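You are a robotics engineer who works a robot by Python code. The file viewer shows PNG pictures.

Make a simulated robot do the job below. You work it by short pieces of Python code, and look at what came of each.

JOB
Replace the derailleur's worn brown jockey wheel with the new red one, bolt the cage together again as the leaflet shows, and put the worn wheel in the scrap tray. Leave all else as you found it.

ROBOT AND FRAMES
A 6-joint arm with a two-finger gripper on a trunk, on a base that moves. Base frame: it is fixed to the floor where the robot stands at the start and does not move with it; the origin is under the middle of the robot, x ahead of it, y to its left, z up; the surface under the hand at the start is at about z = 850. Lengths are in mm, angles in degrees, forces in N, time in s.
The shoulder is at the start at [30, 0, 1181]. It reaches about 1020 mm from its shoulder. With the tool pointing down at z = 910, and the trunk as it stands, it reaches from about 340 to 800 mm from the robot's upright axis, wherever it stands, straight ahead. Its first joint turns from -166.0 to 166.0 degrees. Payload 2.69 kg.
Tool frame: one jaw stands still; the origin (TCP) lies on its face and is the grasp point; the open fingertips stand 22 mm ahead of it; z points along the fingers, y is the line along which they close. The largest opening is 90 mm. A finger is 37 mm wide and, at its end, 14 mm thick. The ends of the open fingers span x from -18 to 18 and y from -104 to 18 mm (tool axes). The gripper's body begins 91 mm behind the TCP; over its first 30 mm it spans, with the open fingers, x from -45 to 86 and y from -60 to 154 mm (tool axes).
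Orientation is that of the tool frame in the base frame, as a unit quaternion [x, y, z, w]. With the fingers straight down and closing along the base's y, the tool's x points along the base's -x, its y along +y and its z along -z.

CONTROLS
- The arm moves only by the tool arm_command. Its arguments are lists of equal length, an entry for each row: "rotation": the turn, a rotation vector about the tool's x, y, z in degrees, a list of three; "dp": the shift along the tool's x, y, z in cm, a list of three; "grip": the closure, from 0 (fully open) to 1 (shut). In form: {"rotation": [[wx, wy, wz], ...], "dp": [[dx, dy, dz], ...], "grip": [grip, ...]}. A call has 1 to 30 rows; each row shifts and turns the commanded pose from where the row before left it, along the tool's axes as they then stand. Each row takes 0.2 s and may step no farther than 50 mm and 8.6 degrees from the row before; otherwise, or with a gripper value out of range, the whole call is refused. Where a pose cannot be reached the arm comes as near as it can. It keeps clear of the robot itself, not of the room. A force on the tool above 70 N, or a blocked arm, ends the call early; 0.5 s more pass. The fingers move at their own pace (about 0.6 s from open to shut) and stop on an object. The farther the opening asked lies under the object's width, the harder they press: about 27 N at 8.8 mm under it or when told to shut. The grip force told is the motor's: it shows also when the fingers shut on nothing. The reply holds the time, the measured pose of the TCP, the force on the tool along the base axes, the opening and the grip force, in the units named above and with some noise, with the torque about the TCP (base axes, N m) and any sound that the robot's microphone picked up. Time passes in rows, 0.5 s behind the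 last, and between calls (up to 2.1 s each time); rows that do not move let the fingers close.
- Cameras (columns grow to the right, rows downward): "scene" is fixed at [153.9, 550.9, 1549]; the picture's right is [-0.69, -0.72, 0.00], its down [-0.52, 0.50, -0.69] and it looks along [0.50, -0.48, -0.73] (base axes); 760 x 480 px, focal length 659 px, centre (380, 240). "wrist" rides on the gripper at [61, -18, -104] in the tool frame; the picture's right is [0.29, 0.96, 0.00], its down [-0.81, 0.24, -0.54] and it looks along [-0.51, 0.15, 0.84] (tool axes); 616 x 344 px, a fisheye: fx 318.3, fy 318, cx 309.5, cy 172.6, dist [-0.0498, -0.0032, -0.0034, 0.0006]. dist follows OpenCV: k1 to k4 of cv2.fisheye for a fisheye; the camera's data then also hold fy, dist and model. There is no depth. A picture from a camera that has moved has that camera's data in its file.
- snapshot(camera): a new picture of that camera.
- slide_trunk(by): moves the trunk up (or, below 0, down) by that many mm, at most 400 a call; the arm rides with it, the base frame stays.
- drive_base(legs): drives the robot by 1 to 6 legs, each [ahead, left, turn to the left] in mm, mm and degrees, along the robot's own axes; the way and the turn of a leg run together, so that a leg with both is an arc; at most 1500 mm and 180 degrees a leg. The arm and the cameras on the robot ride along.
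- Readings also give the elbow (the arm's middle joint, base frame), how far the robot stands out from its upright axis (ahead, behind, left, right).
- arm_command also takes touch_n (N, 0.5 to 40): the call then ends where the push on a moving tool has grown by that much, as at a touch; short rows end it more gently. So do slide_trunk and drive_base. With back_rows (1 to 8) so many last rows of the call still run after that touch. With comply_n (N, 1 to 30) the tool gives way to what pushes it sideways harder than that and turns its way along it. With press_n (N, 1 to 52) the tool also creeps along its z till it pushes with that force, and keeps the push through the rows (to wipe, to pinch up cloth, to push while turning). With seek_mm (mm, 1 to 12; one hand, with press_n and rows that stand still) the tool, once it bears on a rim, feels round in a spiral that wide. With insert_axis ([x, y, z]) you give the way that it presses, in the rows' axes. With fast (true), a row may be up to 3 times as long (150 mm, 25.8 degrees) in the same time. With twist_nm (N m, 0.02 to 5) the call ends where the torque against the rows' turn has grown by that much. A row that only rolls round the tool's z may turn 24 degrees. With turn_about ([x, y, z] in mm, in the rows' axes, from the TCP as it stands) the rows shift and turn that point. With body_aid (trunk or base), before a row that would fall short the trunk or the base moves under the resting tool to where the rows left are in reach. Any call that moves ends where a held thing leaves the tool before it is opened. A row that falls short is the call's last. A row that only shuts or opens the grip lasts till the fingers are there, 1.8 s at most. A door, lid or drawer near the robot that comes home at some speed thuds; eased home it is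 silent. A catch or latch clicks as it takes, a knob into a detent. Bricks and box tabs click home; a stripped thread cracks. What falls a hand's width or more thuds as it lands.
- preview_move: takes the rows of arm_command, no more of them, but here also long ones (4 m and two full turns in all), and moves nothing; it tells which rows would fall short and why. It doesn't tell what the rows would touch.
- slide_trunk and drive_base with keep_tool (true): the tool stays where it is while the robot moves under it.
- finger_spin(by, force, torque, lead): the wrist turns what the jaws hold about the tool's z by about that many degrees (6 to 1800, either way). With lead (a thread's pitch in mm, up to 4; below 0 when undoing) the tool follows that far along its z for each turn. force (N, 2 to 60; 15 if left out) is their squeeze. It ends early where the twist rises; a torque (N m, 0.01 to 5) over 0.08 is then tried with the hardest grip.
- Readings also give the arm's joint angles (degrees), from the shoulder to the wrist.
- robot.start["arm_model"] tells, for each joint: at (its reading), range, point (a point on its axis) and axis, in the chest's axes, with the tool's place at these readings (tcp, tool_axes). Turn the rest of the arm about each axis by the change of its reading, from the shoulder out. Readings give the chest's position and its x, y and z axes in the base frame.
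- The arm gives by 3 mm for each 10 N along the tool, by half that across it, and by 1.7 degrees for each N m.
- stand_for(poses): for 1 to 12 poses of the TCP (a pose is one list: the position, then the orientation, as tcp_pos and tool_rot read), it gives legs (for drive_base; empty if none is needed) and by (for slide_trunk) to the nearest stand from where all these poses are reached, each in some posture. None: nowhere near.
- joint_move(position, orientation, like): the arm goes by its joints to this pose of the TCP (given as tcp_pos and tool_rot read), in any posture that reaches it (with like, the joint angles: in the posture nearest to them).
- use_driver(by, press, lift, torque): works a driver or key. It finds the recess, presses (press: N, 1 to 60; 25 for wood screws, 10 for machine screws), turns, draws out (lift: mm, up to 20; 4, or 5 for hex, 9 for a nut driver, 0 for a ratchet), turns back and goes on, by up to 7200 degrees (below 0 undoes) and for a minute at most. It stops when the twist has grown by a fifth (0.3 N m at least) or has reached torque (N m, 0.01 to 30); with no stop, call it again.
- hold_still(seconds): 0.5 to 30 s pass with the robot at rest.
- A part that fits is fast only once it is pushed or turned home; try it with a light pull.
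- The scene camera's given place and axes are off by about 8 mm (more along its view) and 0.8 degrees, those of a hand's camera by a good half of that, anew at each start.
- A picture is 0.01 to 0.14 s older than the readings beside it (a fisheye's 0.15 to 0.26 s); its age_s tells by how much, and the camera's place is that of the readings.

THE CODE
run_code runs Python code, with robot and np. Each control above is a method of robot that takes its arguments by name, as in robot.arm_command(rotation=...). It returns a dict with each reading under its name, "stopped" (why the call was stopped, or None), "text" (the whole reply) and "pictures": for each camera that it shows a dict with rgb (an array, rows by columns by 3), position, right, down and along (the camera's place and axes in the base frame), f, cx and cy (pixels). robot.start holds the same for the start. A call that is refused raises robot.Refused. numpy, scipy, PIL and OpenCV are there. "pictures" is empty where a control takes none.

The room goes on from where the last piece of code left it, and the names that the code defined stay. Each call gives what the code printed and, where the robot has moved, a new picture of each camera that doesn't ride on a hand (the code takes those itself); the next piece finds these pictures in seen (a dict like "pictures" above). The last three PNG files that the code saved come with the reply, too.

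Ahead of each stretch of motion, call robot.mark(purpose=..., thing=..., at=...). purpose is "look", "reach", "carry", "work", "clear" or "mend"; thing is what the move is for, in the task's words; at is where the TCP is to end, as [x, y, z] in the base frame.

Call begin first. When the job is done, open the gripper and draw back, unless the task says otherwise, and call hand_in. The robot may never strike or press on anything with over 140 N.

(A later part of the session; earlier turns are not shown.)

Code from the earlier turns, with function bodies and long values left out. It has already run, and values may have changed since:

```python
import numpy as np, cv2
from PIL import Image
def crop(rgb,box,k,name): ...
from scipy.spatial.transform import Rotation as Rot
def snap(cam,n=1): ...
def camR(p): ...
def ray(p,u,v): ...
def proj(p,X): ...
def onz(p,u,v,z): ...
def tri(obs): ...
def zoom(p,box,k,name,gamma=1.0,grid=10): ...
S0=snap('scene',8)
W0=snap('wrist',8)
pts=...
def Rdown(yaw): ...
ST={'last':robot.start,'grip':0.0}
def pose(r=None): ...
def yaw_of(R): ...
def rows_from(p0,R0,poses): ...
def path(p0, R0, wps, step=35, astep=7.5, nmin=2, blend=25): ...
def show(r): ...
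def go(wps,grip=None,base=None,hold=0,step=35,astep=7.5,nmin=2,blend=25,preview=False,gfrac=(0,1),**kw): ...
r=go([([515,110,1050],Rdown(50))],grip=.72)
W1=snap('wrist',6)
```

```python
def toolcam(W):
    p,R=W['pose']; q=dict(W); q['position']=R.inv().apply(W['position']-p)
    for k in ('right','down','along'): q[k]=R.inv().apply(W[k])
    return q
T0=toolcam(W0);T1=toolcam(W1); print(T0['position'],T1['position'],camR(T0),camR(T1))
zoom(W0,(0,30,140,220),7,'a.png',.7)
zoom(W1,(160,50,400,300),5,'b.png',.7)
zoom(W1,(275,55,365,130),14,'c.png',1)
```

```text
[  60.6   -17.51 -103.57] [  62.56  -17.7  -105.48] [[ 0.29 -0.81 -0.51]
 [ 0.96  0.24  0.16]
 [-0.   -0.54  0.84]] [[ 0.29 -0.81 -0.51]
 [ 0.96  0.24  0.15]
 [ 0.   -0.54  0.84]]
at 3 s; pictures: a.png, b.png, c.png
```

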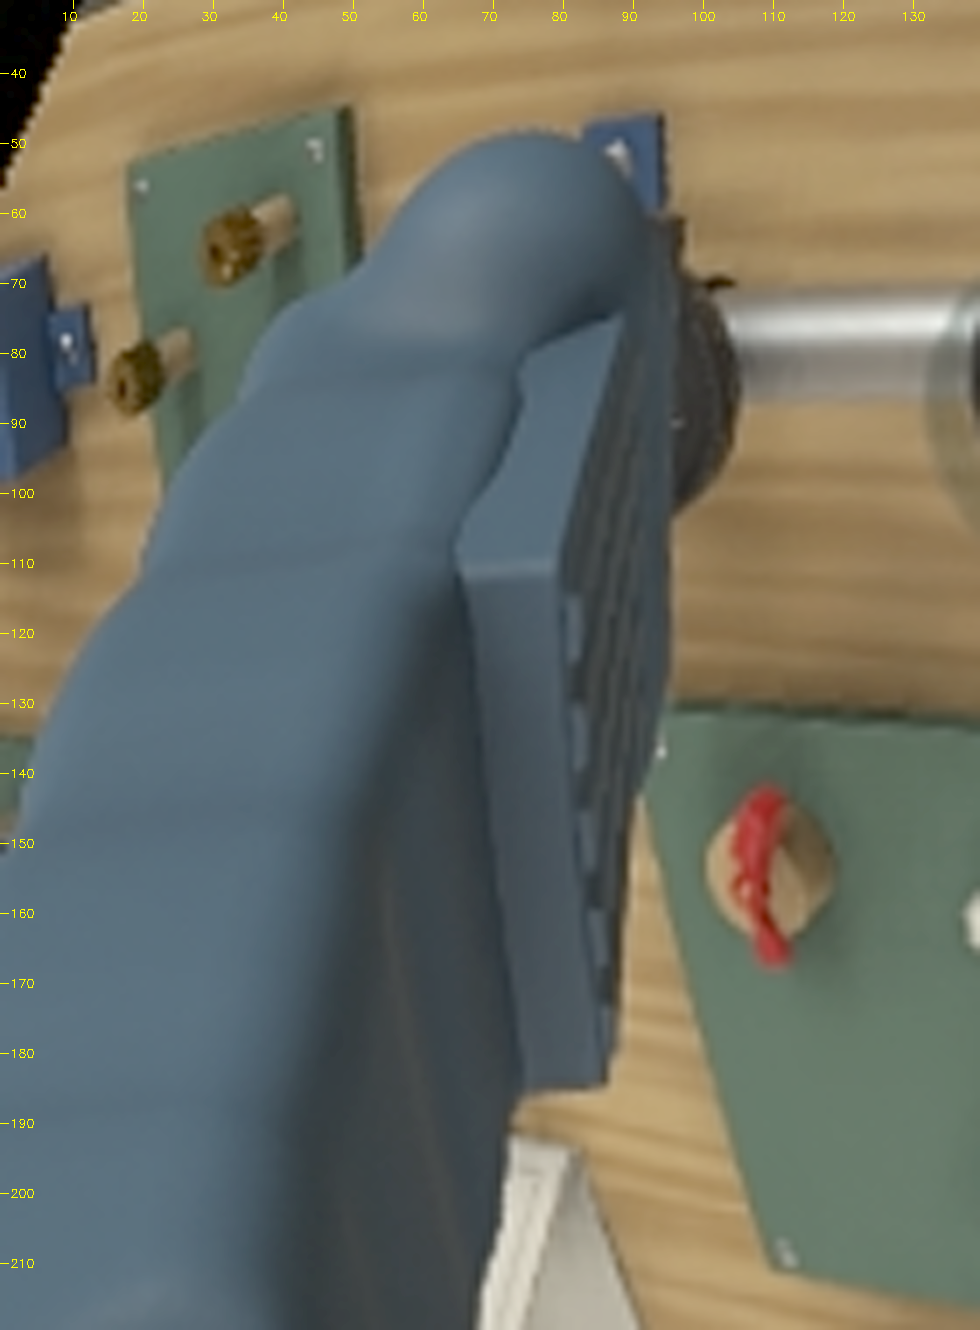

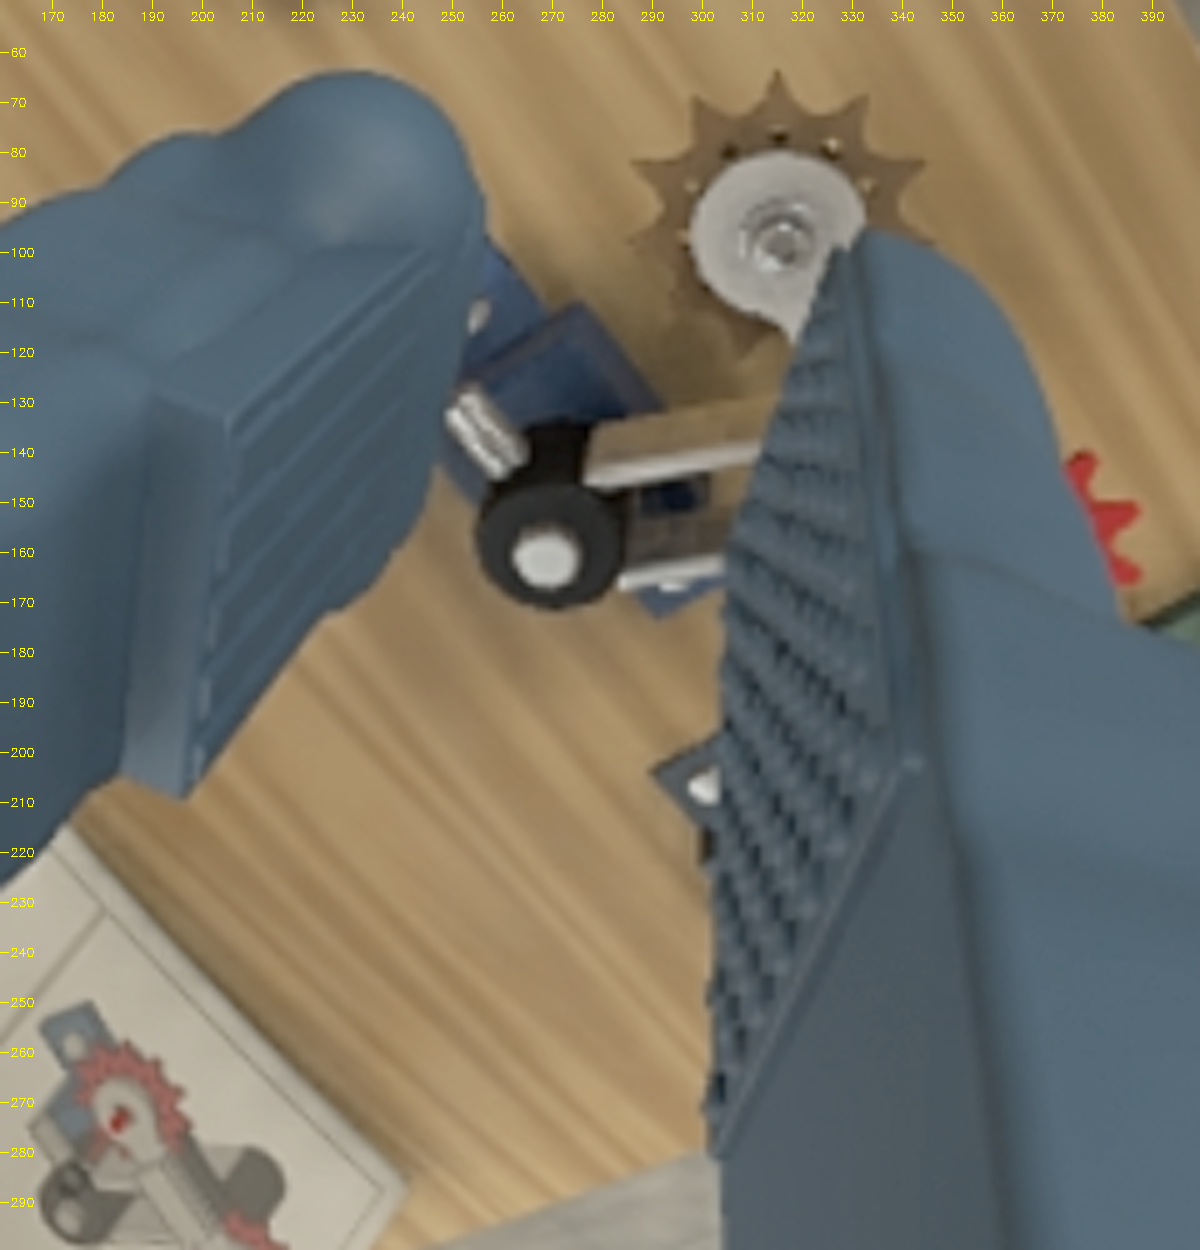

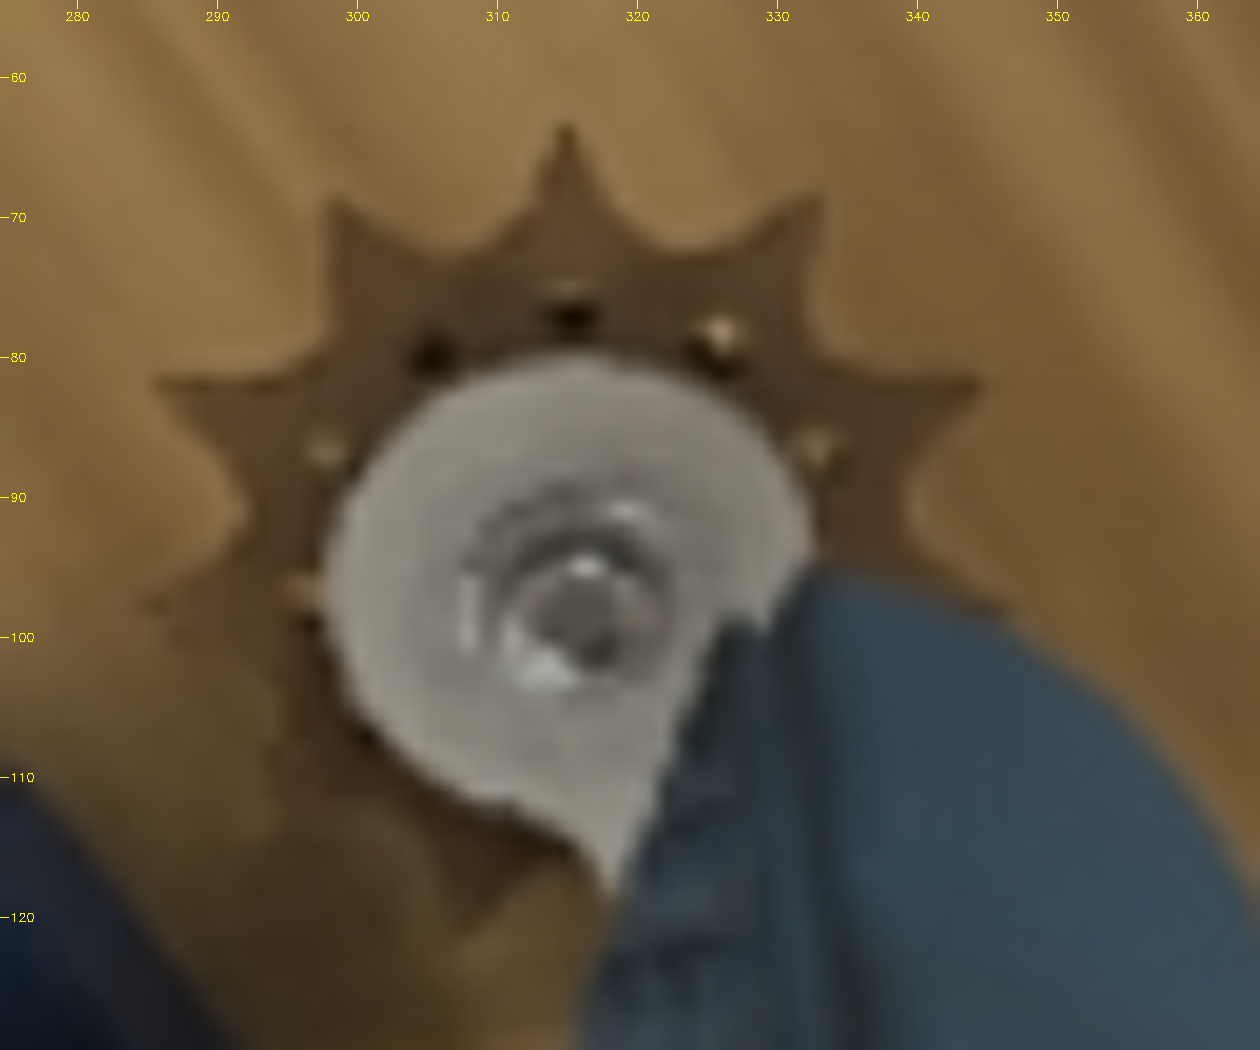

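```python
s=robot.snapshot(camera='wrist'); print(s['text'],s['taken'])
for i in range(3):
    r=robot.hold_still(seconds=.5); show(r); print(robot.snapshot(camera='wrist')['pictures']['wrist']['position'],r['chest position'],r['robot x, y, heading'])
ST['last']=r
def onplane(p,u,v,ax,val):
    d=ray(p,u,v); return p['position']+d*(val-p['position'][ax])/d[ax]
print('fixed pad')
for uv in [(326,99),(338,203),(301,281),(304,165),(311,139)]: print(uv,onplane(T0,*uv,1,0))
print('moving pad')
for uv in [(79.5,111),(88,75),(94,62),(75,49)]: print(uv,onplane(T0,*uv,0,15))
print(onplane(T0,86.5,184,0,-15))
for uv in [(205,133),(245,99),(257,92),(230,64)]: print(uv,onplane(T0,*uv,0,15))
print(onplane(T0,197,209,0,-15))
```

```text
taken 
t 3.4 pos [ 515.3  110.4 1051.1] yaw 50.05 tilt [-0.05  0.1 ] F [-0.1, -0.7, -0.1] M [0.01, -0.02, -0.01] w 24.6 gf 0.1 stop None
   > mean force: [-0.01, -0.24, 0.2]
[ 488.8   50.9 1156.4] [3.8, 1.4, 1180.4] [2.6, -0.5, -0.1]
t 3.9 pos [ 515.3  110.4 1051.1] yaw 50.05 tilt [-0.05  0.1 ] F [0.1, -0.7, -0.2] M [-0.03, 0.01, 0.0] w 24.6 gf 0.0 stop None
   > mean force: [0.13, -0.04, 0.39]
[ 488.8   50.9 1156.4] [3.8, 1.4, 1180.4] [2.6, -0.5, -0.1]
t 4.4 pos [ 515.3  110.4 1051.1] yaw 50.05 tilt [-0.05  0.1 ] F [0.4, 0.5, 0.1] M [0.03, -0.04, 0.0] w 24.6 gf 0.0 stop None
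   > mean force: [0.12, 0.38, -0.26]
[ 488.8   50.9 1156.4] [3.8, 1.3, 1180.4] [2.6, -0.5, -0.1]
fixed pad
(326, 99) [24.92  0.    9.5 ]
(338, 203) [ 23.5    0.   -51.52]
(301, 281) [ -4.86   0.   -50.82]
(304, 165) [-4.28  0.    7.94]
(311, 139) [ 5.67  0.   12.66]
moving pad
(79.5, 111) [ 15.   -80.77 -26.44]
(88, 75) [  15.   -100.36    4.04]
(94, 62) [  15.   -109.72   21.01]
(75, 49) [  15.   -138.3    37.69]
[-15.   -80.89 -26.12]
(205, 133) [ 15.   -35.96 -21.21]
(245, 99) [ 15.   -29.85  13.44]
(257, 92) [ 15.   -26.7   24.89]
(230, 64) [ 15.   -46.92  58.29]
[-15.   -35.55 -21.49]
at 4 s; pictures: scene
```

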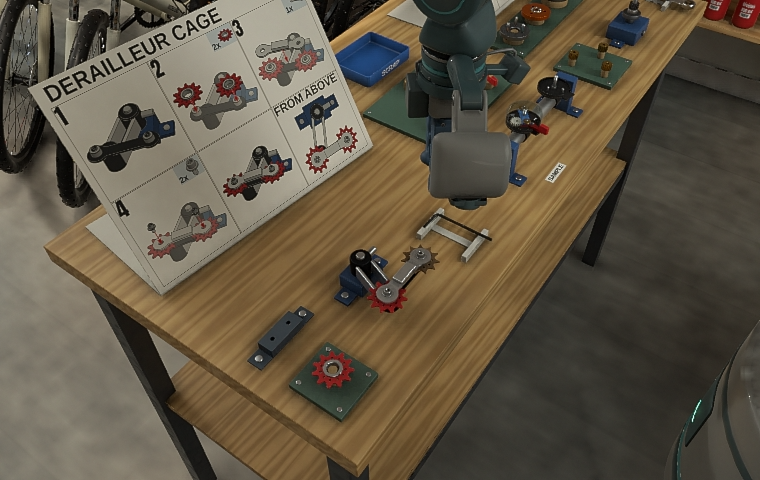

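```python
W1=snap('wrist',6); W1['pose']=pose()
print(tri([(W0,445,95.8),(W1,315.8,98.7)]))
print(tri([(W0,446.6,147.5),(W1,268.6,161.5)]))
print(tri([(W0,506.2,123.8),(W1,406.5,175.5)]))
zoom(W1,(170,0,480,240),4,'a.png',.9)
```

```text
(array([510.7, 117.7, 953.9]), [array([-1.2,  1.8]), array([ 3.4, -0.7])])
(array([561.7, 146.5, 957.7]), [array([-0.1,  0.9]), array([ 1. , -0.8])])
(array([ 484.4,   95.1, 1092.3]), [array([4.5, 0.9]), array([-8.2, -9.8])])
at 4 s; pictures: a.png
```

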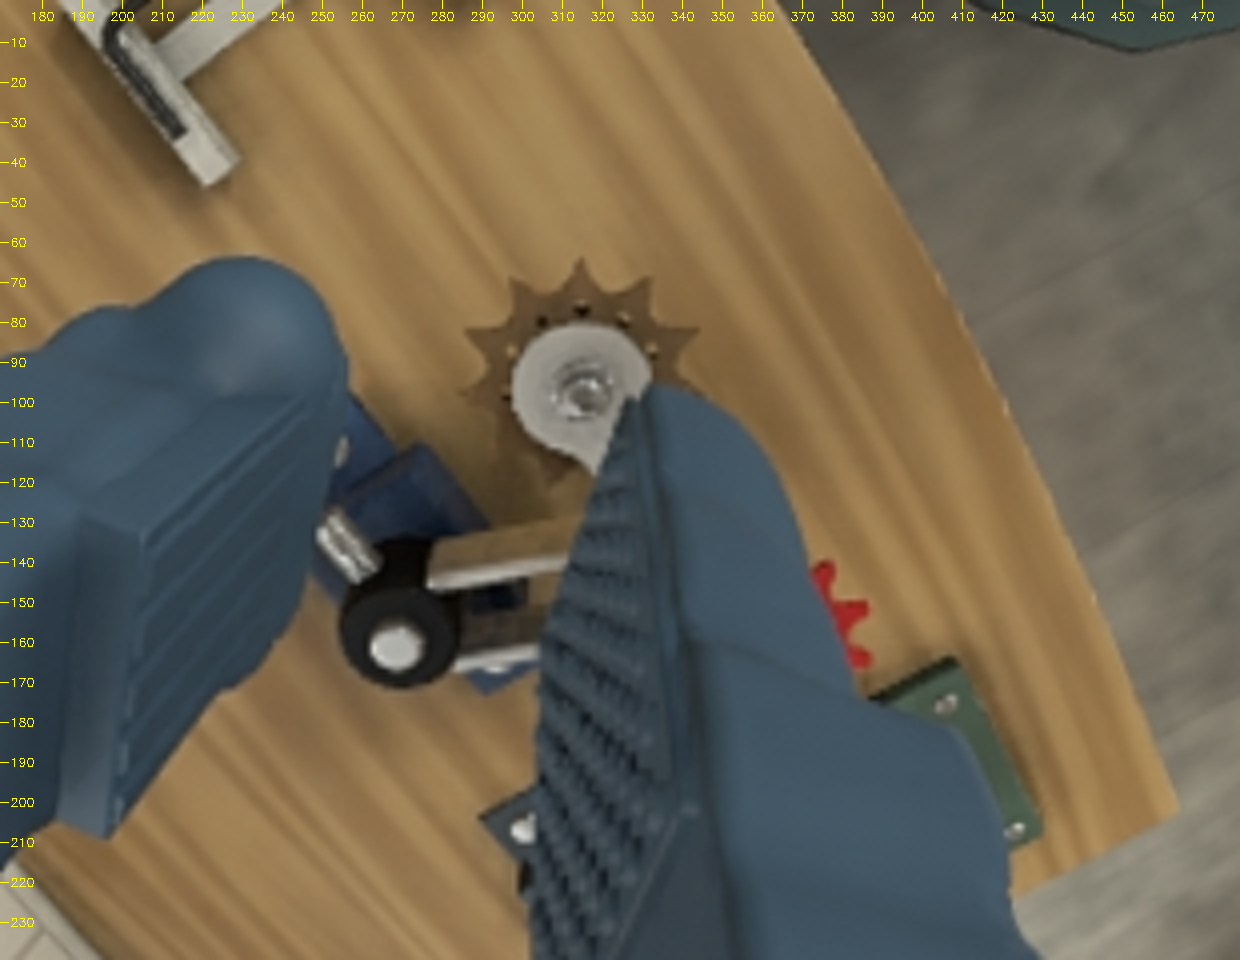

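```python
r=go([([507,126,1005],Rdown(100))],grip=.80,hold=1)
W2=snap('wrist',6); W2['pose']=pose(); S2=snap('scene',6)
print(toolcam(W2)['position'],r['joint angles'],r['chest position'])
zoom(W2,(0,0,616,344),2,'a.png',.9,grid=50)
zoom(S2,(340,130,500,320),6,'b.png',.8)
zoom(W2,(220,40,400,220),7,'c.png',.9)
```

```text
t 6.5 pos [ 507.7  127.5 1006.8] yaw 99.98 tilt [-0.18  0.15] F [0.1, -0.5, 0.5] M [0.02, 0.03, 0.0] w 18.3 gf 0.0 stop None
   > joints allow a turn about the tool's z of: [250.0, -80.0]
[  61.59  -17.47 -104.63] [-14.8, 28.7, 0.0, 113.4, 0.3, 37.8, -85.6] [4.0, 1.5, 1180.4]
at 7 s; pictures: scene, a.png, b.png, c.png
```

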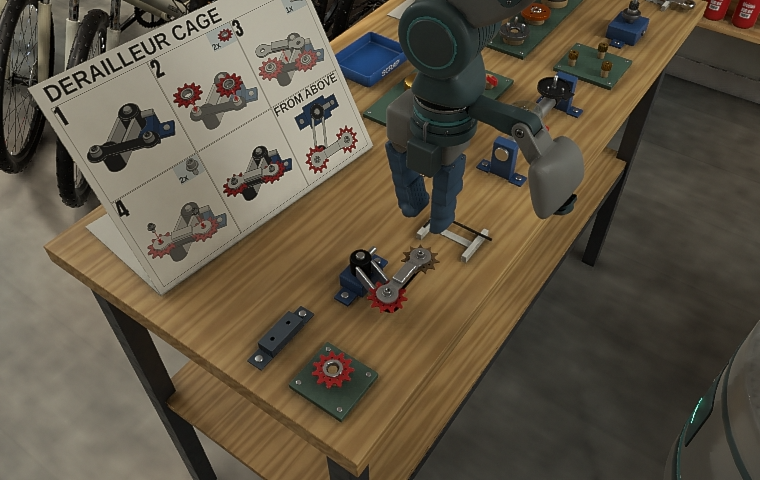

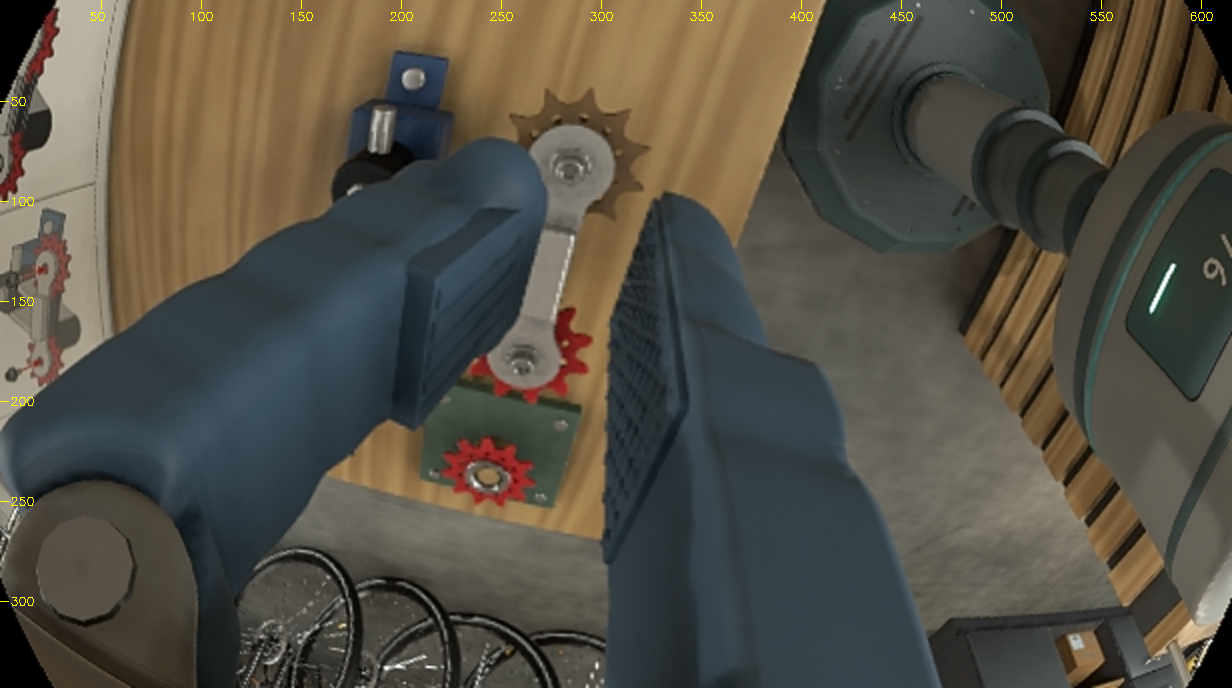

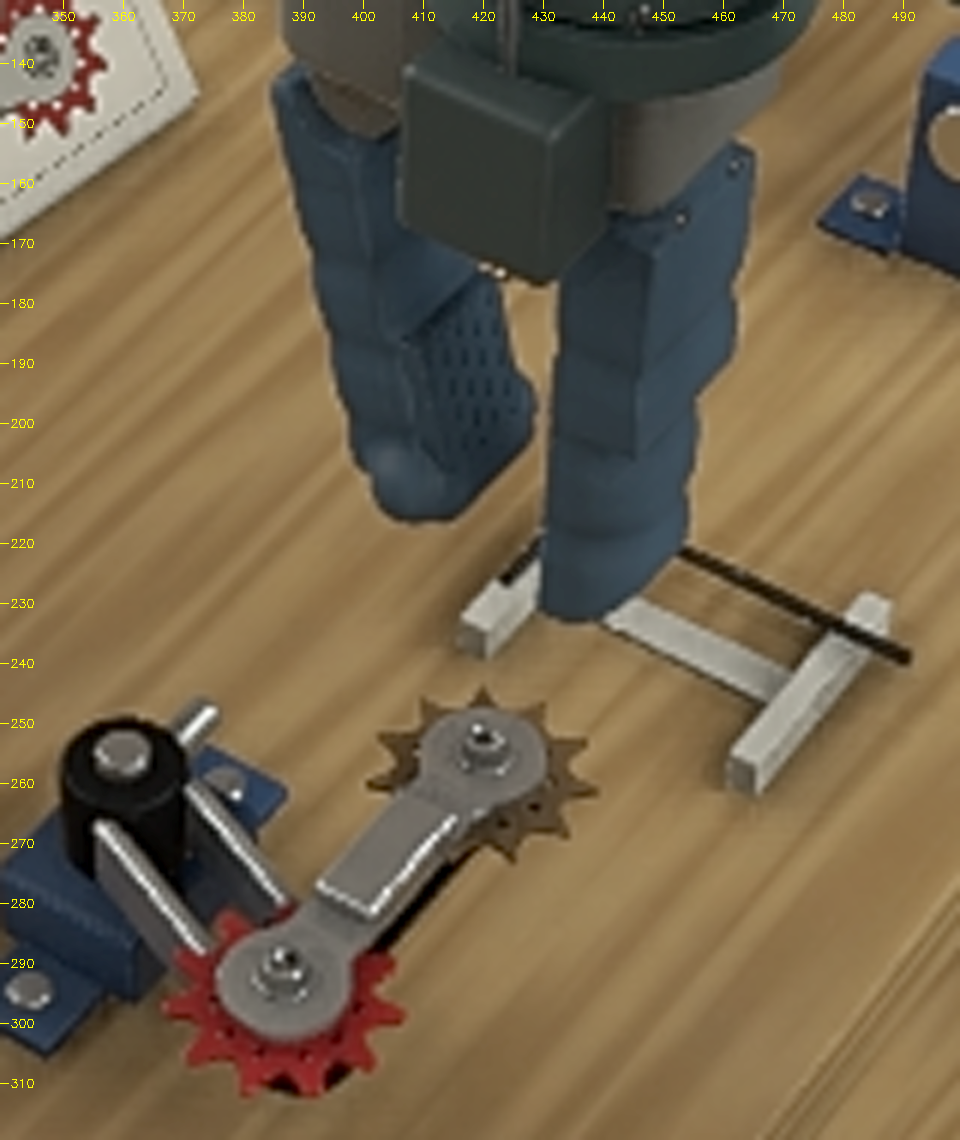

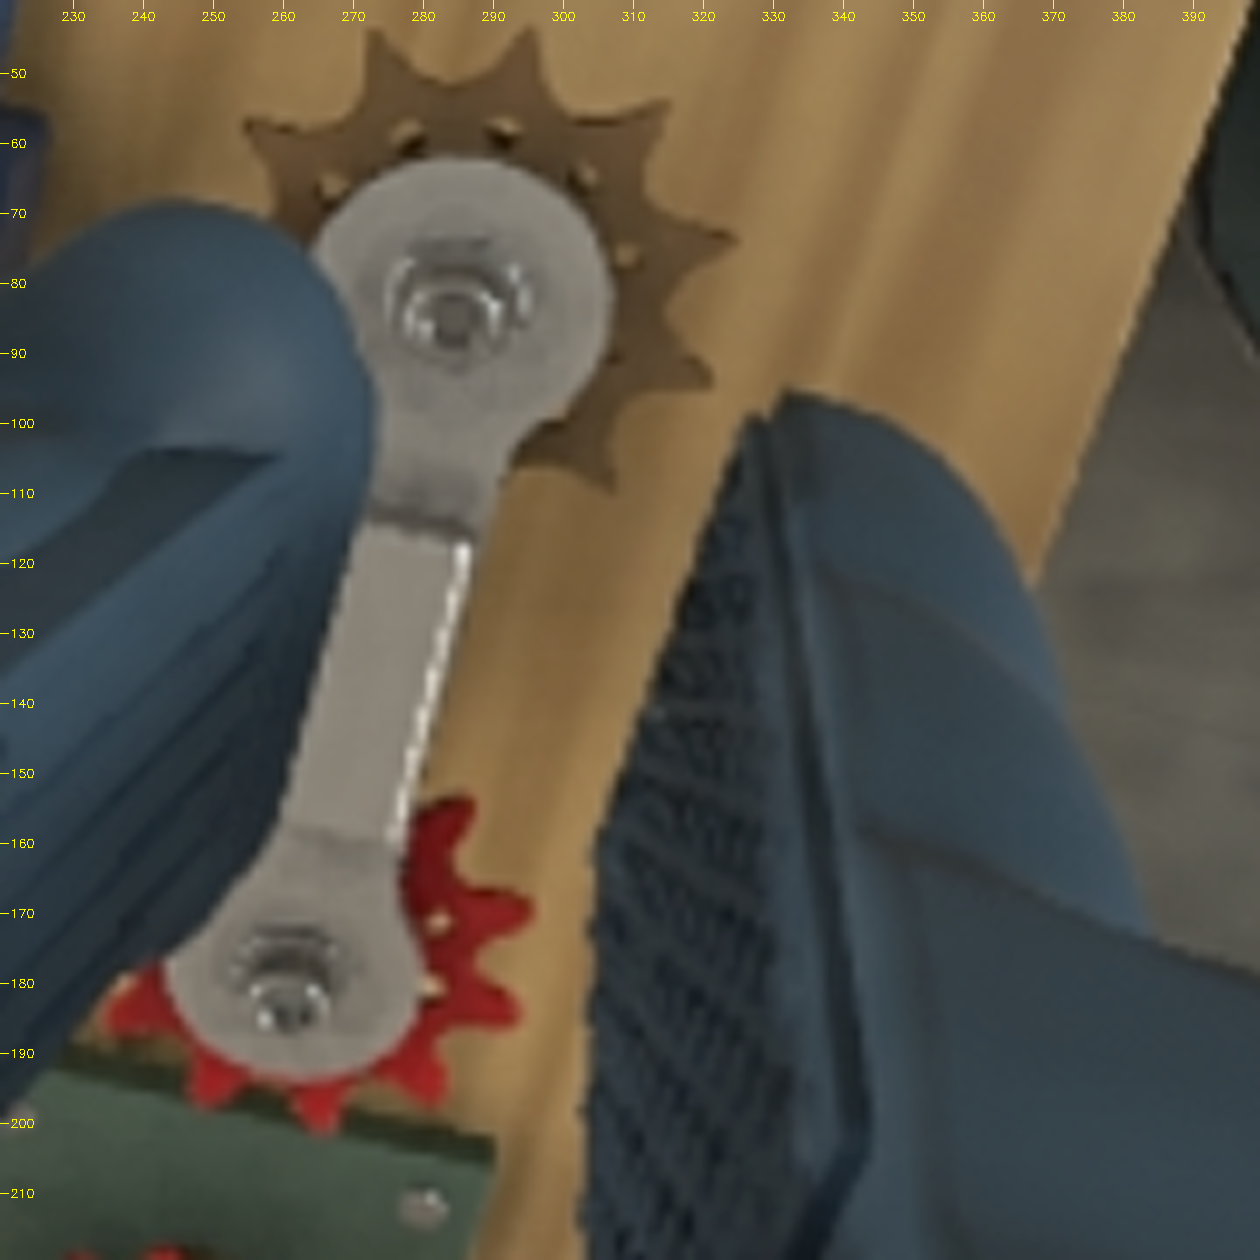

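```python
for W in (W0,W1,W2):
    T=toolcam(W); print(T['position'],np.degrees(Rot.from_matrix(camR(T)@camR(T0).T).as_rotvec()))
zoom(W2,(195,170,305,265),11,'a.png',.9)
zoom(W2,(160,15,330,125),8,'b.png',.9)
zoom(W0,(420,65,550,140),11,'c.png',.9)
```

```text
[  60.6   -17.51 -103.57] [0. 0. 0.]
[  62.54  -17.7  -105.39] [ 0.25 -0.13  0.11]
[  61.59  -17.47 -104.63] [ 0.11  0.08 -0.16]
at 7 s; pictures: a.png, b.png, c.png
```

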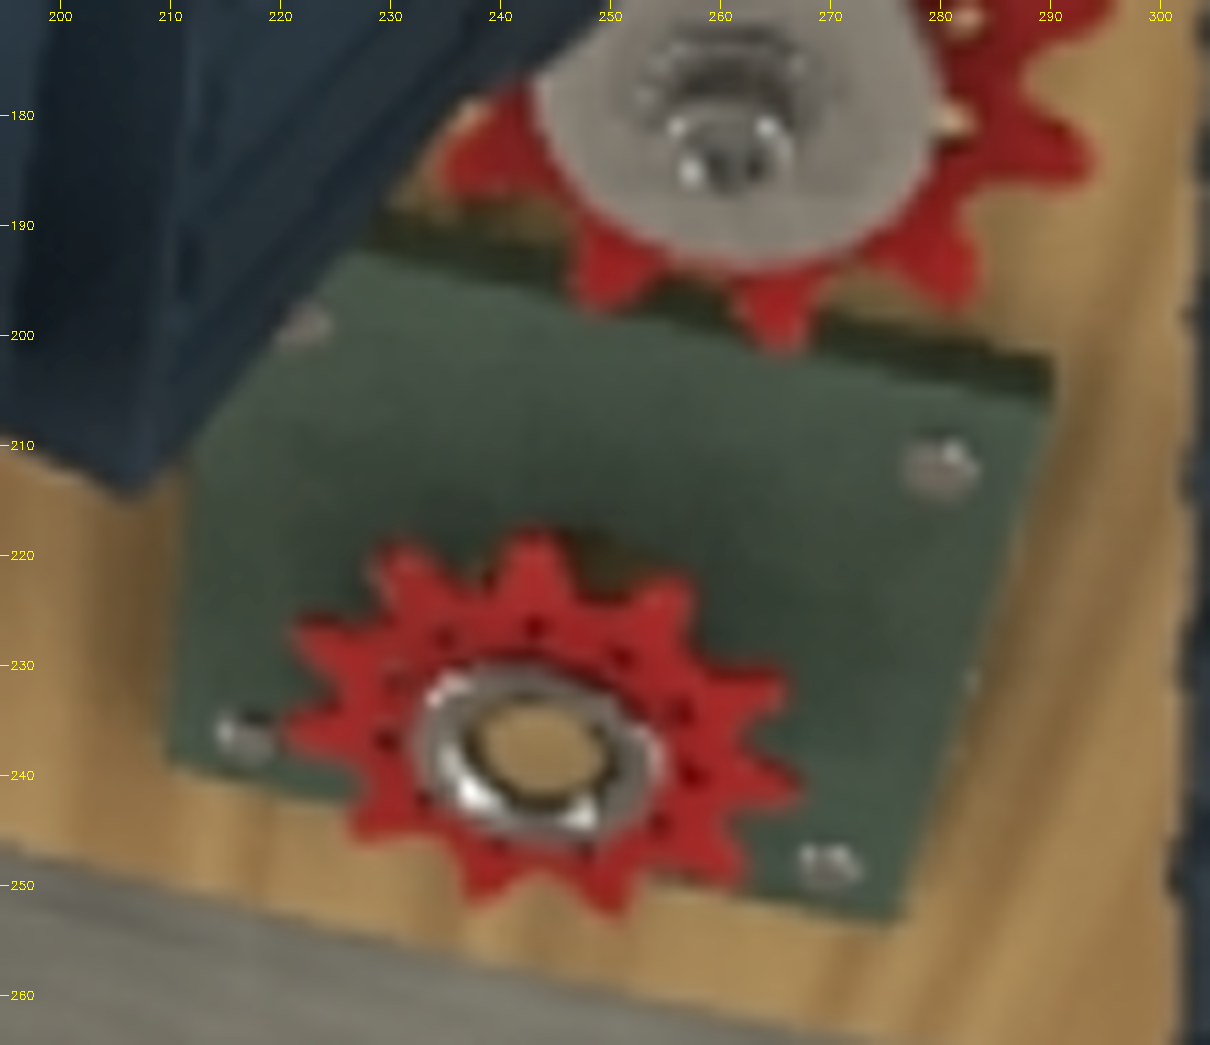

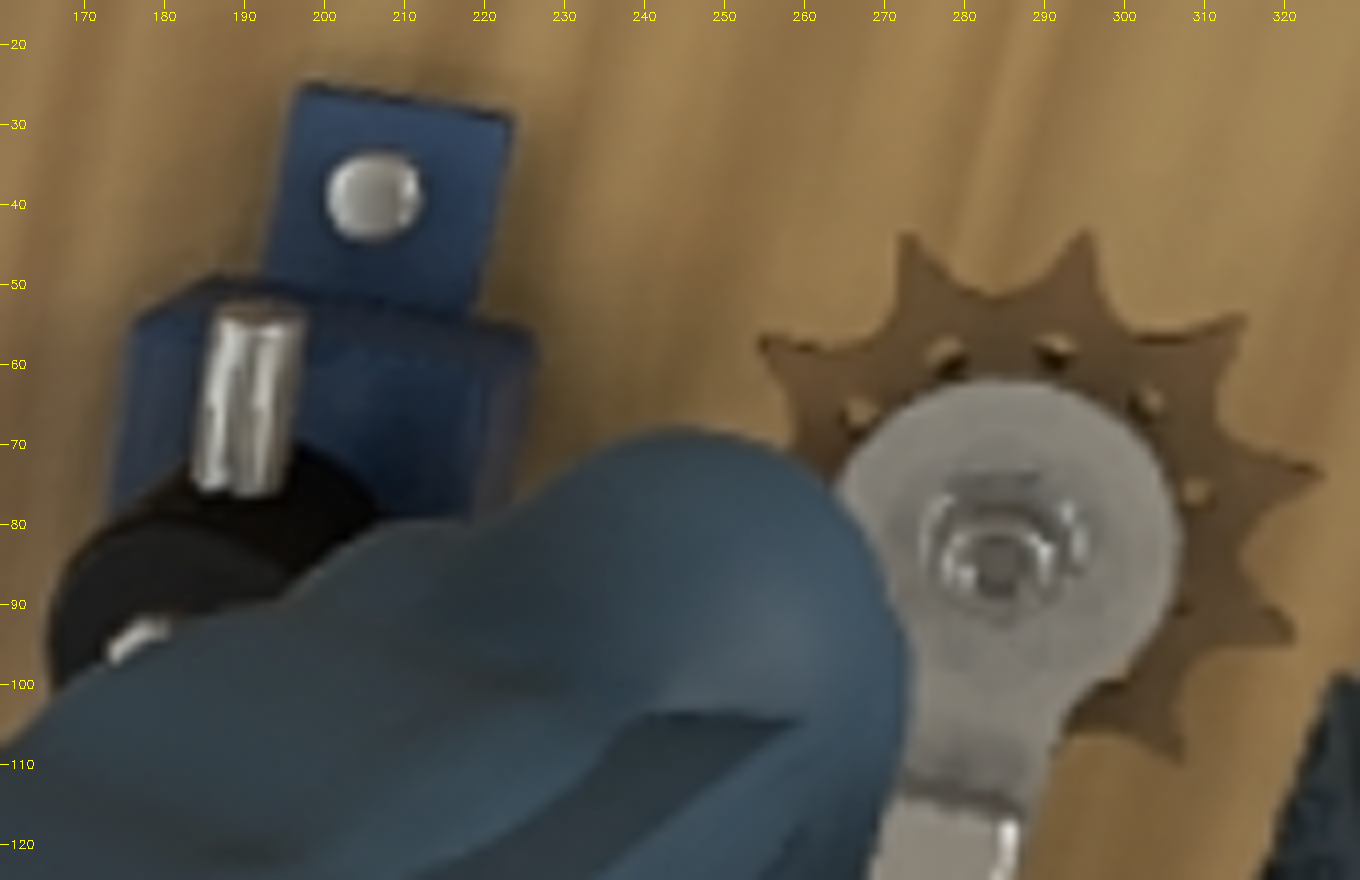

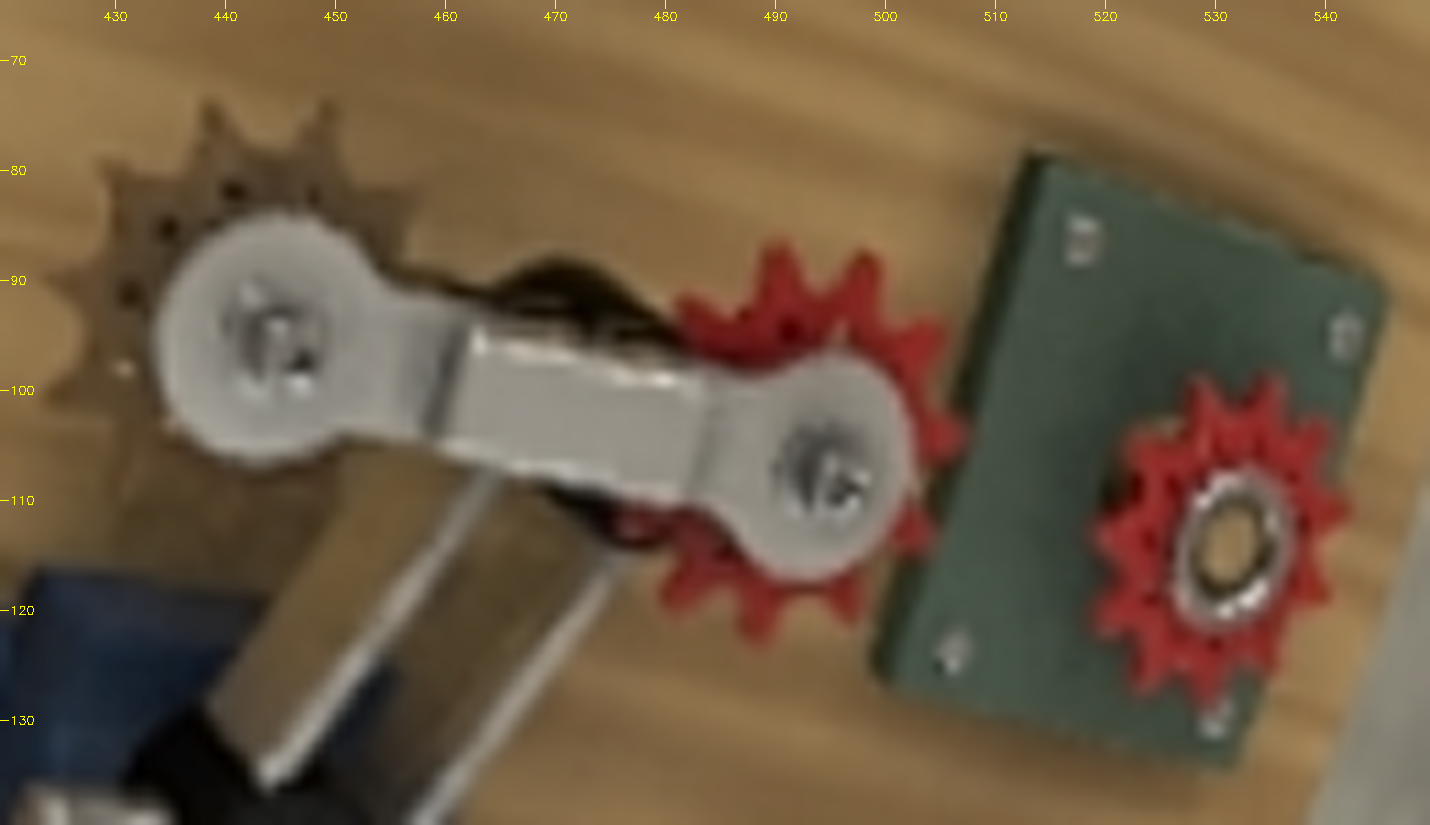

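```python
from scipy.optimize import least_squares
V={'S':S0,'W0':W0,'W1':W1,'W2':W2}
OB={}
def add(n,**kw):
    OB.setdefault(n,{}).update(kw)
for k,(a,b) in pts.items():
    if b: add(k,S=a,W0=b)
add('boltBrown',W0=(445.1,95.9),W1=(315.8,98.7),W2=(284.3,85.3))
add('boltRed',W0=(495.2,108),W2=(261,183.8))
add('pivot',W1=(268.6,161.5)); add('blueR',W2=(206.2,39))
add('newwheel',W0=(531.8,114.3),W2=(243.4,238.2))
add('g1',W1=(406,175.5),W2=(280,212)); add('g2',W1=(423.3,206.8),W2=(270,248.2)); add('g3',W2=(222,199)); add('g4',W2=(217,236.3))
add('keyshort',S=(423.7,226.2),W1=(214.5,33))
add('blueC1',S=(387.6,261.7),W0=(407,118),W2=(223.6,29.3)); add('blueC2',S=(374,253.8),W0=(402.6,133.5),W2=(197.3,25.5))
tips={'S':[(419.95,243.6),(430.4,246.3),(437.7,252.7),(439.5,261.3),(434.5,269.2),(425.4,273.6),(400.4,260.6),(402.4,251.8),(409.7,245.7)],
'W1':[(315.0,63.2),(333.2,68.4),(344.9,81.9),(346.6,98.1),(298.2,68.6),(285.2,81.9),(284.5,97.9),(307.7,121.3)],
'W2':[(272.6,43.3),(295.5,43),(315.5,53.9),(325.1,73.5),(321.6,94.5),(307.4,109.9),(254.1,57)],
'W0':[(438.4,73.4),(449.5,73.4),(457.7,81.3),(428.9,79),(423.6,89.8),(423.6,101.1)]}
for v,l in tips.items():
    c=onz(V[v],*OB['boltBrown'][v],930)
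    ang=[np.degrees(np.arctan2(*(onz(V[v],*uv,918)-c)[[1,0]])) for uv in l]; print(v,np.array(ang))
```

```text
S [ -47.24  -78.68 -110.59 -144.24 -178.66  150.04   54.06   17.63  -15.95]
W1 [-112.01 -145.72 -179.14  148.97  -80.51  -46.3   -15.44   52.15]
W2 [ -45.96  -78.24 -110.86 -143.55 -176.84  150.22  -12.39]
W0 [-146.24  179.92  145.41 -112.96  -76.9   -42.85]
at 7 s; pictures: none, as the robot has not moved
```

```python
for v,l in tips.items():
    c=onz(V[v],*OB['boltBrown'][v],930)
    for uv in l:
        a=np.degrees(np.arctan2(*(onz(V[v],*uv,918)-c)[[1,0]])); add('tooth%d'%(int(round((a+14)/32.727))%11),**{v:uv})
HE_p=np.array([61.,-17.5,-104.]); HE_R=camR(T0)
def adj(p,d):
    R=camR(p); R2=R@Rot.from_rotvec(np.radians(d[3:6])).as_matrix(); q=dict(p)
    q['position']=p['position']+R@d[:3]; q['right'],q['down'],q['along']=R2.T; return q
def fromtcp(W):
    p,R=W['pose']; q=dict(W); q['position']=p+R.apply(HE_p); q['right'],q['down'],q['along']=(R.as_matrix()@HE_R).T; return q
BA={}
def ba(mode='cam',sp=.3,sr=.05,extra=None,quiet=False,views=None):
    names=[n for n in OB if len(OB[n])>=2]; wv=[v for v in V if v!='S']
    B={v:(V[v] if v=='S' or mode=='cam' else fromtcp(V[v])) for v in V}
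    X0=np.array([tri([(B[v],*uv) for v,uv in OB[n].items()])[0] for n in names])
    byv={v:[(i,OB[n][v]) for i,n in enumerate(names) if v in OB[n]] for v in V}
    def unpack(x):
        C={'S':adj(B['S'],x[:6])}
        for j,v in enumerate(wv): C[v]=adj(B[v],x[6:12]+x[12+6*j:18+6*j])
        return C,x[12+6*len(wv):].reshape(-1,3)
    def f(x):
        C,X=unpack(x); r=[x[:3]/[6,6,9],x[3:6]/.6,x[6:9]/3.,x[9:12]/.35]
        r.append((x[12:12+6*len(wv)].reshape(-1,6)/([sp]*3+[sr]*3)).ravel())
        for v,l in byv.items():
            if l: r.append(((proj(C[v],X[[i for i,_ in l]])-np.array([uv for _,uv in l]))/.4).ravel())
        if extra: r.append(np.array(extra(dict(zip(names,X)),C)))
        return np.concatenate(r)
    s=least_squares(f,np.r_[np.zeros(12+6*len(wv)),X0.ravel()],loss='soft_l1',f_scale=2,x_scale='jac')
    C,X=unpack(s.x); P=dict(zip(names,X)); cov=np.linalg.pinv(s.jac.T@s.jac); sd=np.sqrt(np.diag(cov))
    print(mode,'cost %.1f'%s.cost,'scene',s.x[:6],'wrist',s.x[6:12],'+-',sd[6:12],'in tool',HE_R@s.x[6:9])
    if not quiet:
        for i,n in enumerate(names): print(n,P[n],sd[12+6*len(wv)+3*i:][:3],{v:tuple(np.round(proj(C[v],P[n])-uv,1).tolist()) for v,uv in OB[n].items()})
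    BA.update(C=C,P=P,x=s.x,mode=mode); return P
P=ba('tcp',quiet=True); print(P['boltBrown'],P['boltRed'],P['blueC1'])
P=ba('cam')
```

```text
tcp cost 66.9 scene [-1.3   0.31 -8.3  -0.74 -0.23  0.31] wrist [ 0.12  6.01  4.05 -0.17 -0.43 -0.42] +- [0.82 2.23 3.32 0.15 0.19 0.23] in tool [-6.9   2.21  0.19]
[521.02 133.93 925.66] [506.78 206.68 926.39] [582.73 131.55 854.95]
cam cost 77.5 scene [-0.53  0.08 -2.64 -0.57 -0.17  0.28] wrist [ 0.82  6.47  3.63 -0.17 -0.49 -0.49] +- [0.81 2.17 3.21 0.15 0.19 0.24] in tool [-6.86  2.92 -0.41]
boltBrown [520.89 132.28 928.86] [0.67 0.81 4.19] {'S': (0.1, 0.3), 'W0': (0.5, 0.6), 'W1': (-0.1, -0.1), 'W2': (0.1, -0.2)}
boltRed [506.83 204.36 929.32] [0.88 1.16 4.11] {'S': (0.4, 0.1), 'W0': (1.0, 0.2), 'W2': (-0.2, -0.3)}
pivot [585.69 177.49 908.9 ] [1.09 1.19 4.34] {'S': (-0.4, -0.3), 'W0': (0.0, 0.3), 'W1': (0.4, -0.5)}
blueR [591.85 141.37 863.31] [1.06 1.11 4.63] {'S': (-0.3, -0.1), 'W0': (0.2, 0.3), 'W2': (0.4, -0.2)}
hole1 [590.42 298.22 871.09] [1.56 1.81 4.52] {'S': (-0.0, -0.0), 'W0': (0.0, -0.0)}
hole2 [585.08 327.44 870.5 ] [1.66 1.96 4.53] {'S': (-0.1, -0.1), 'W0': (0.0, -0.2)}
hbolt1 [595.84 271.7  860.28] [1.48 1.71 4.57] {'S': (0.0, 0.0), 'W0': (-0.0, 0.0)}
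hbolt2 [580.58 353.81 859.22] [1.77 2.1  4.59] {'S': (-0.1, -0.1), 'W0': (0.0, -0.2)}
newwheel [492.98 307.02 885.64] [1.31 1.68 4.28] {'S': (0.0, 0.0), 'W0': (-0.1, -0.2), 'W2': (-0.2, 0.1)}
keytip [502.65   3.7  870.87] [0.78 0.69 4.65] {'S': (0.1, 0.0), 'W0': (0.0, 0.1)}
g1 [468.15 274.38 864.82] [1.15 1.49 4.34] {'S': (0.0, -0.1), 'W0': (-0.1, 0.0), 'W1': (0.5, -0.4), 'W2': (-0.5, 0.1)}
g2 [457.4  329.89 864.21] [1.4  1.8  4.35] {'S': (0.2, 0.1), 'W0': (-0.2, 0.0), 'W1': (0.4, -0.2), 'W2': (-0.6, 0.1)}
g3 [527.82 285.48 865.5 ] [1.28 1.62 4.4 ] {'S': (0.3, 0.0), 'W0': (0.4, -0.7), 'W2': (-0.8, -0.1)}
g4 [517.87 341.13 864.34] [1.51 1.91 4.42] {'S': (0.1, -0.0), 'W0': (0.4, -0.6), 'W2': (-0.5, -0.1)}
rail1 [510.51  53.28 868.24] [0.73 0.72 4.56] {'S': (-0.1, -0.0), 'W0': (-0.0, -0.1)}
rail2 [583.02  66.62 868.91] [1.01 0.96 4.68] {'S': (0.2, 0.1), 'W0': (-0.0, 0.2)}
rail3 [521.89  -8.75 868.9 ] [0.91 0.76 4.75] {'S': (0.6, 0.2), 'W0': (0.0, 0.5)}
keyshort [587.43  52.07 870.08] [1.14 0.99 4.99] {'S': (-0.1, -0.0), 'W1': (0.0, -0.0)}
blueC1 [582.07 129.81 859.03] [0.99 1.03 4.66] {'S': (-0.0, -0.0), 'W0': (-0.2, 0.2), 'W2': (0.2, 0.1)}
blueC2 [604.77 134.   860.1 ] [1.14 1.13 4.7 ] {'S': (0.1, 0.2), 'W0': (0.4, 0.2), 'W2': (-0.0, -0.3)}
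tooth10 [538.39 113.72 918.29] [0.72 0.79 4.29] {'S': (0.0, -0.2), 'W1': (0.4, 0.1), 'W2': (-0.0, 0.1), 'W0': (-0.7, 0.1)}
tooth9 [525.51 107.76 918.37] [0.66 0.73 4.27] {'S': (-0.1, -0.0), 'W1': (-0.6, 0.5), 'W2': (0.4, 0.4), 'W0': (-0.6, -0.3)}
tooth8 [511.67 108.8  917.94] [0.6  0.69 4.24] {'S': (-0.1, -0.1), 'W1': (-0.1, 0.2), 'W2': (0.1, 0.2), 'W0': (-0.6, -0.1)}
tooth7 [500.55 117.73 917.38] [0.58 0.7  4.21] {'S': (-0.2, -0.1), 'W1': (-0.4, -0.1), 'W2': (0.0, 0.3), 'W0': (0.1, -0.5)}
tooth6 [495.93 131.52 916.6 ] [0.6  0.75 4.2 ] {'S': (0.0, 0.1), 'W1': (-0.2, -0.4), 'W2': (0.1, 0.2), 'W0': (0.1, 0.3)}
tooth5 [499.5  145.06 916.82] [0.64 0.82 4.19] {'S': (-0.3, -0.2), 'W1': (-0.0, 0.0), 'W2': (-0.0, -0.0), 'W0': (0.1, -0.4)}
tooth2 [536.17 152.05 916.74] [0.82 0.94 4.26] {'S': (-0.0, -0.0), 'W1': (0.0, -0.0)}
tooth0 [545.12 126.18 918.01] [0.78 0.86 4.29] {'S': (-0.1, 0.1), 'W1': (-0.1, 0.8), 'W2': (0.5, -0.3)}
at 7 s; pictures: none, as the robot has not moved
```

```python
P=ba('tcp',quiet=True)
def wcam(W): return adj(fromtcp(W),BA['x'][6:12])
def scam(S): return adj(S,BA['x'][:6])
def overlay(p,box,k,name,lines,gamma=.8):
    zoom(p,box,k,name,gamma); im=np.array(Image.open(name))
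    for L,c in lines:
        uv=(proj(p,np.array(L,float))-box[:2]+.5)*k
        if len(uv)==1: cv2.circle(im,tuple(uv[0].astype(int)),3,c,-1)
        else: cv2.polylines(im,[uv.astype(np.int32)],False,c,1,cv2.LINE_AA)
    Image.fromarray(im).save(name)
p,R=W2['pose']
def TT(L): return p+R.apply(np.array(L,float))
def rect(y,z0,z1,h=18): return TT([[h,y,z0],[h,y,z1],[-h,y,z1],[-h,y,z0],[h,y,z0]])
L=[(rect(0,-40,22),(255,255,0)),(rect(14,0,22),(255,128,0)),(rect(-18.3,0,22),(0,255,0)),(rect(-32.3,0,22),(0,255,255))]
overlay(scam(S2),(375,160,475,245),12,'a.png',L,.6)
overlay(wcam(W2),(180,50,400,300),5,'b.png',L,.6)
p,R=W0['pose']
L=[(rect(0,-40,22),(255,255,0)),(rect(14,0,22),(255,128,0)),(rect(-90,0,22),(0,255,0)),(rect(-104,0,22),(0,255,255))]
overlay(scam(S0),(490,0,610,95),10,'c.png',L,.6)
```

```text
tcp cost 66.9 scene [-1.3   0.31 -8.3  -0.74 -0.23  0.31] wrist [ 0.12  6.01  4.05 -0.17 -0.43 -0.42] +- [0.82 2.23 3.32 0.15 0.19 0.23] in tool [-6.9   2.21  0.19]
at 7 s; pictures: a.png, b.png, c.png
```

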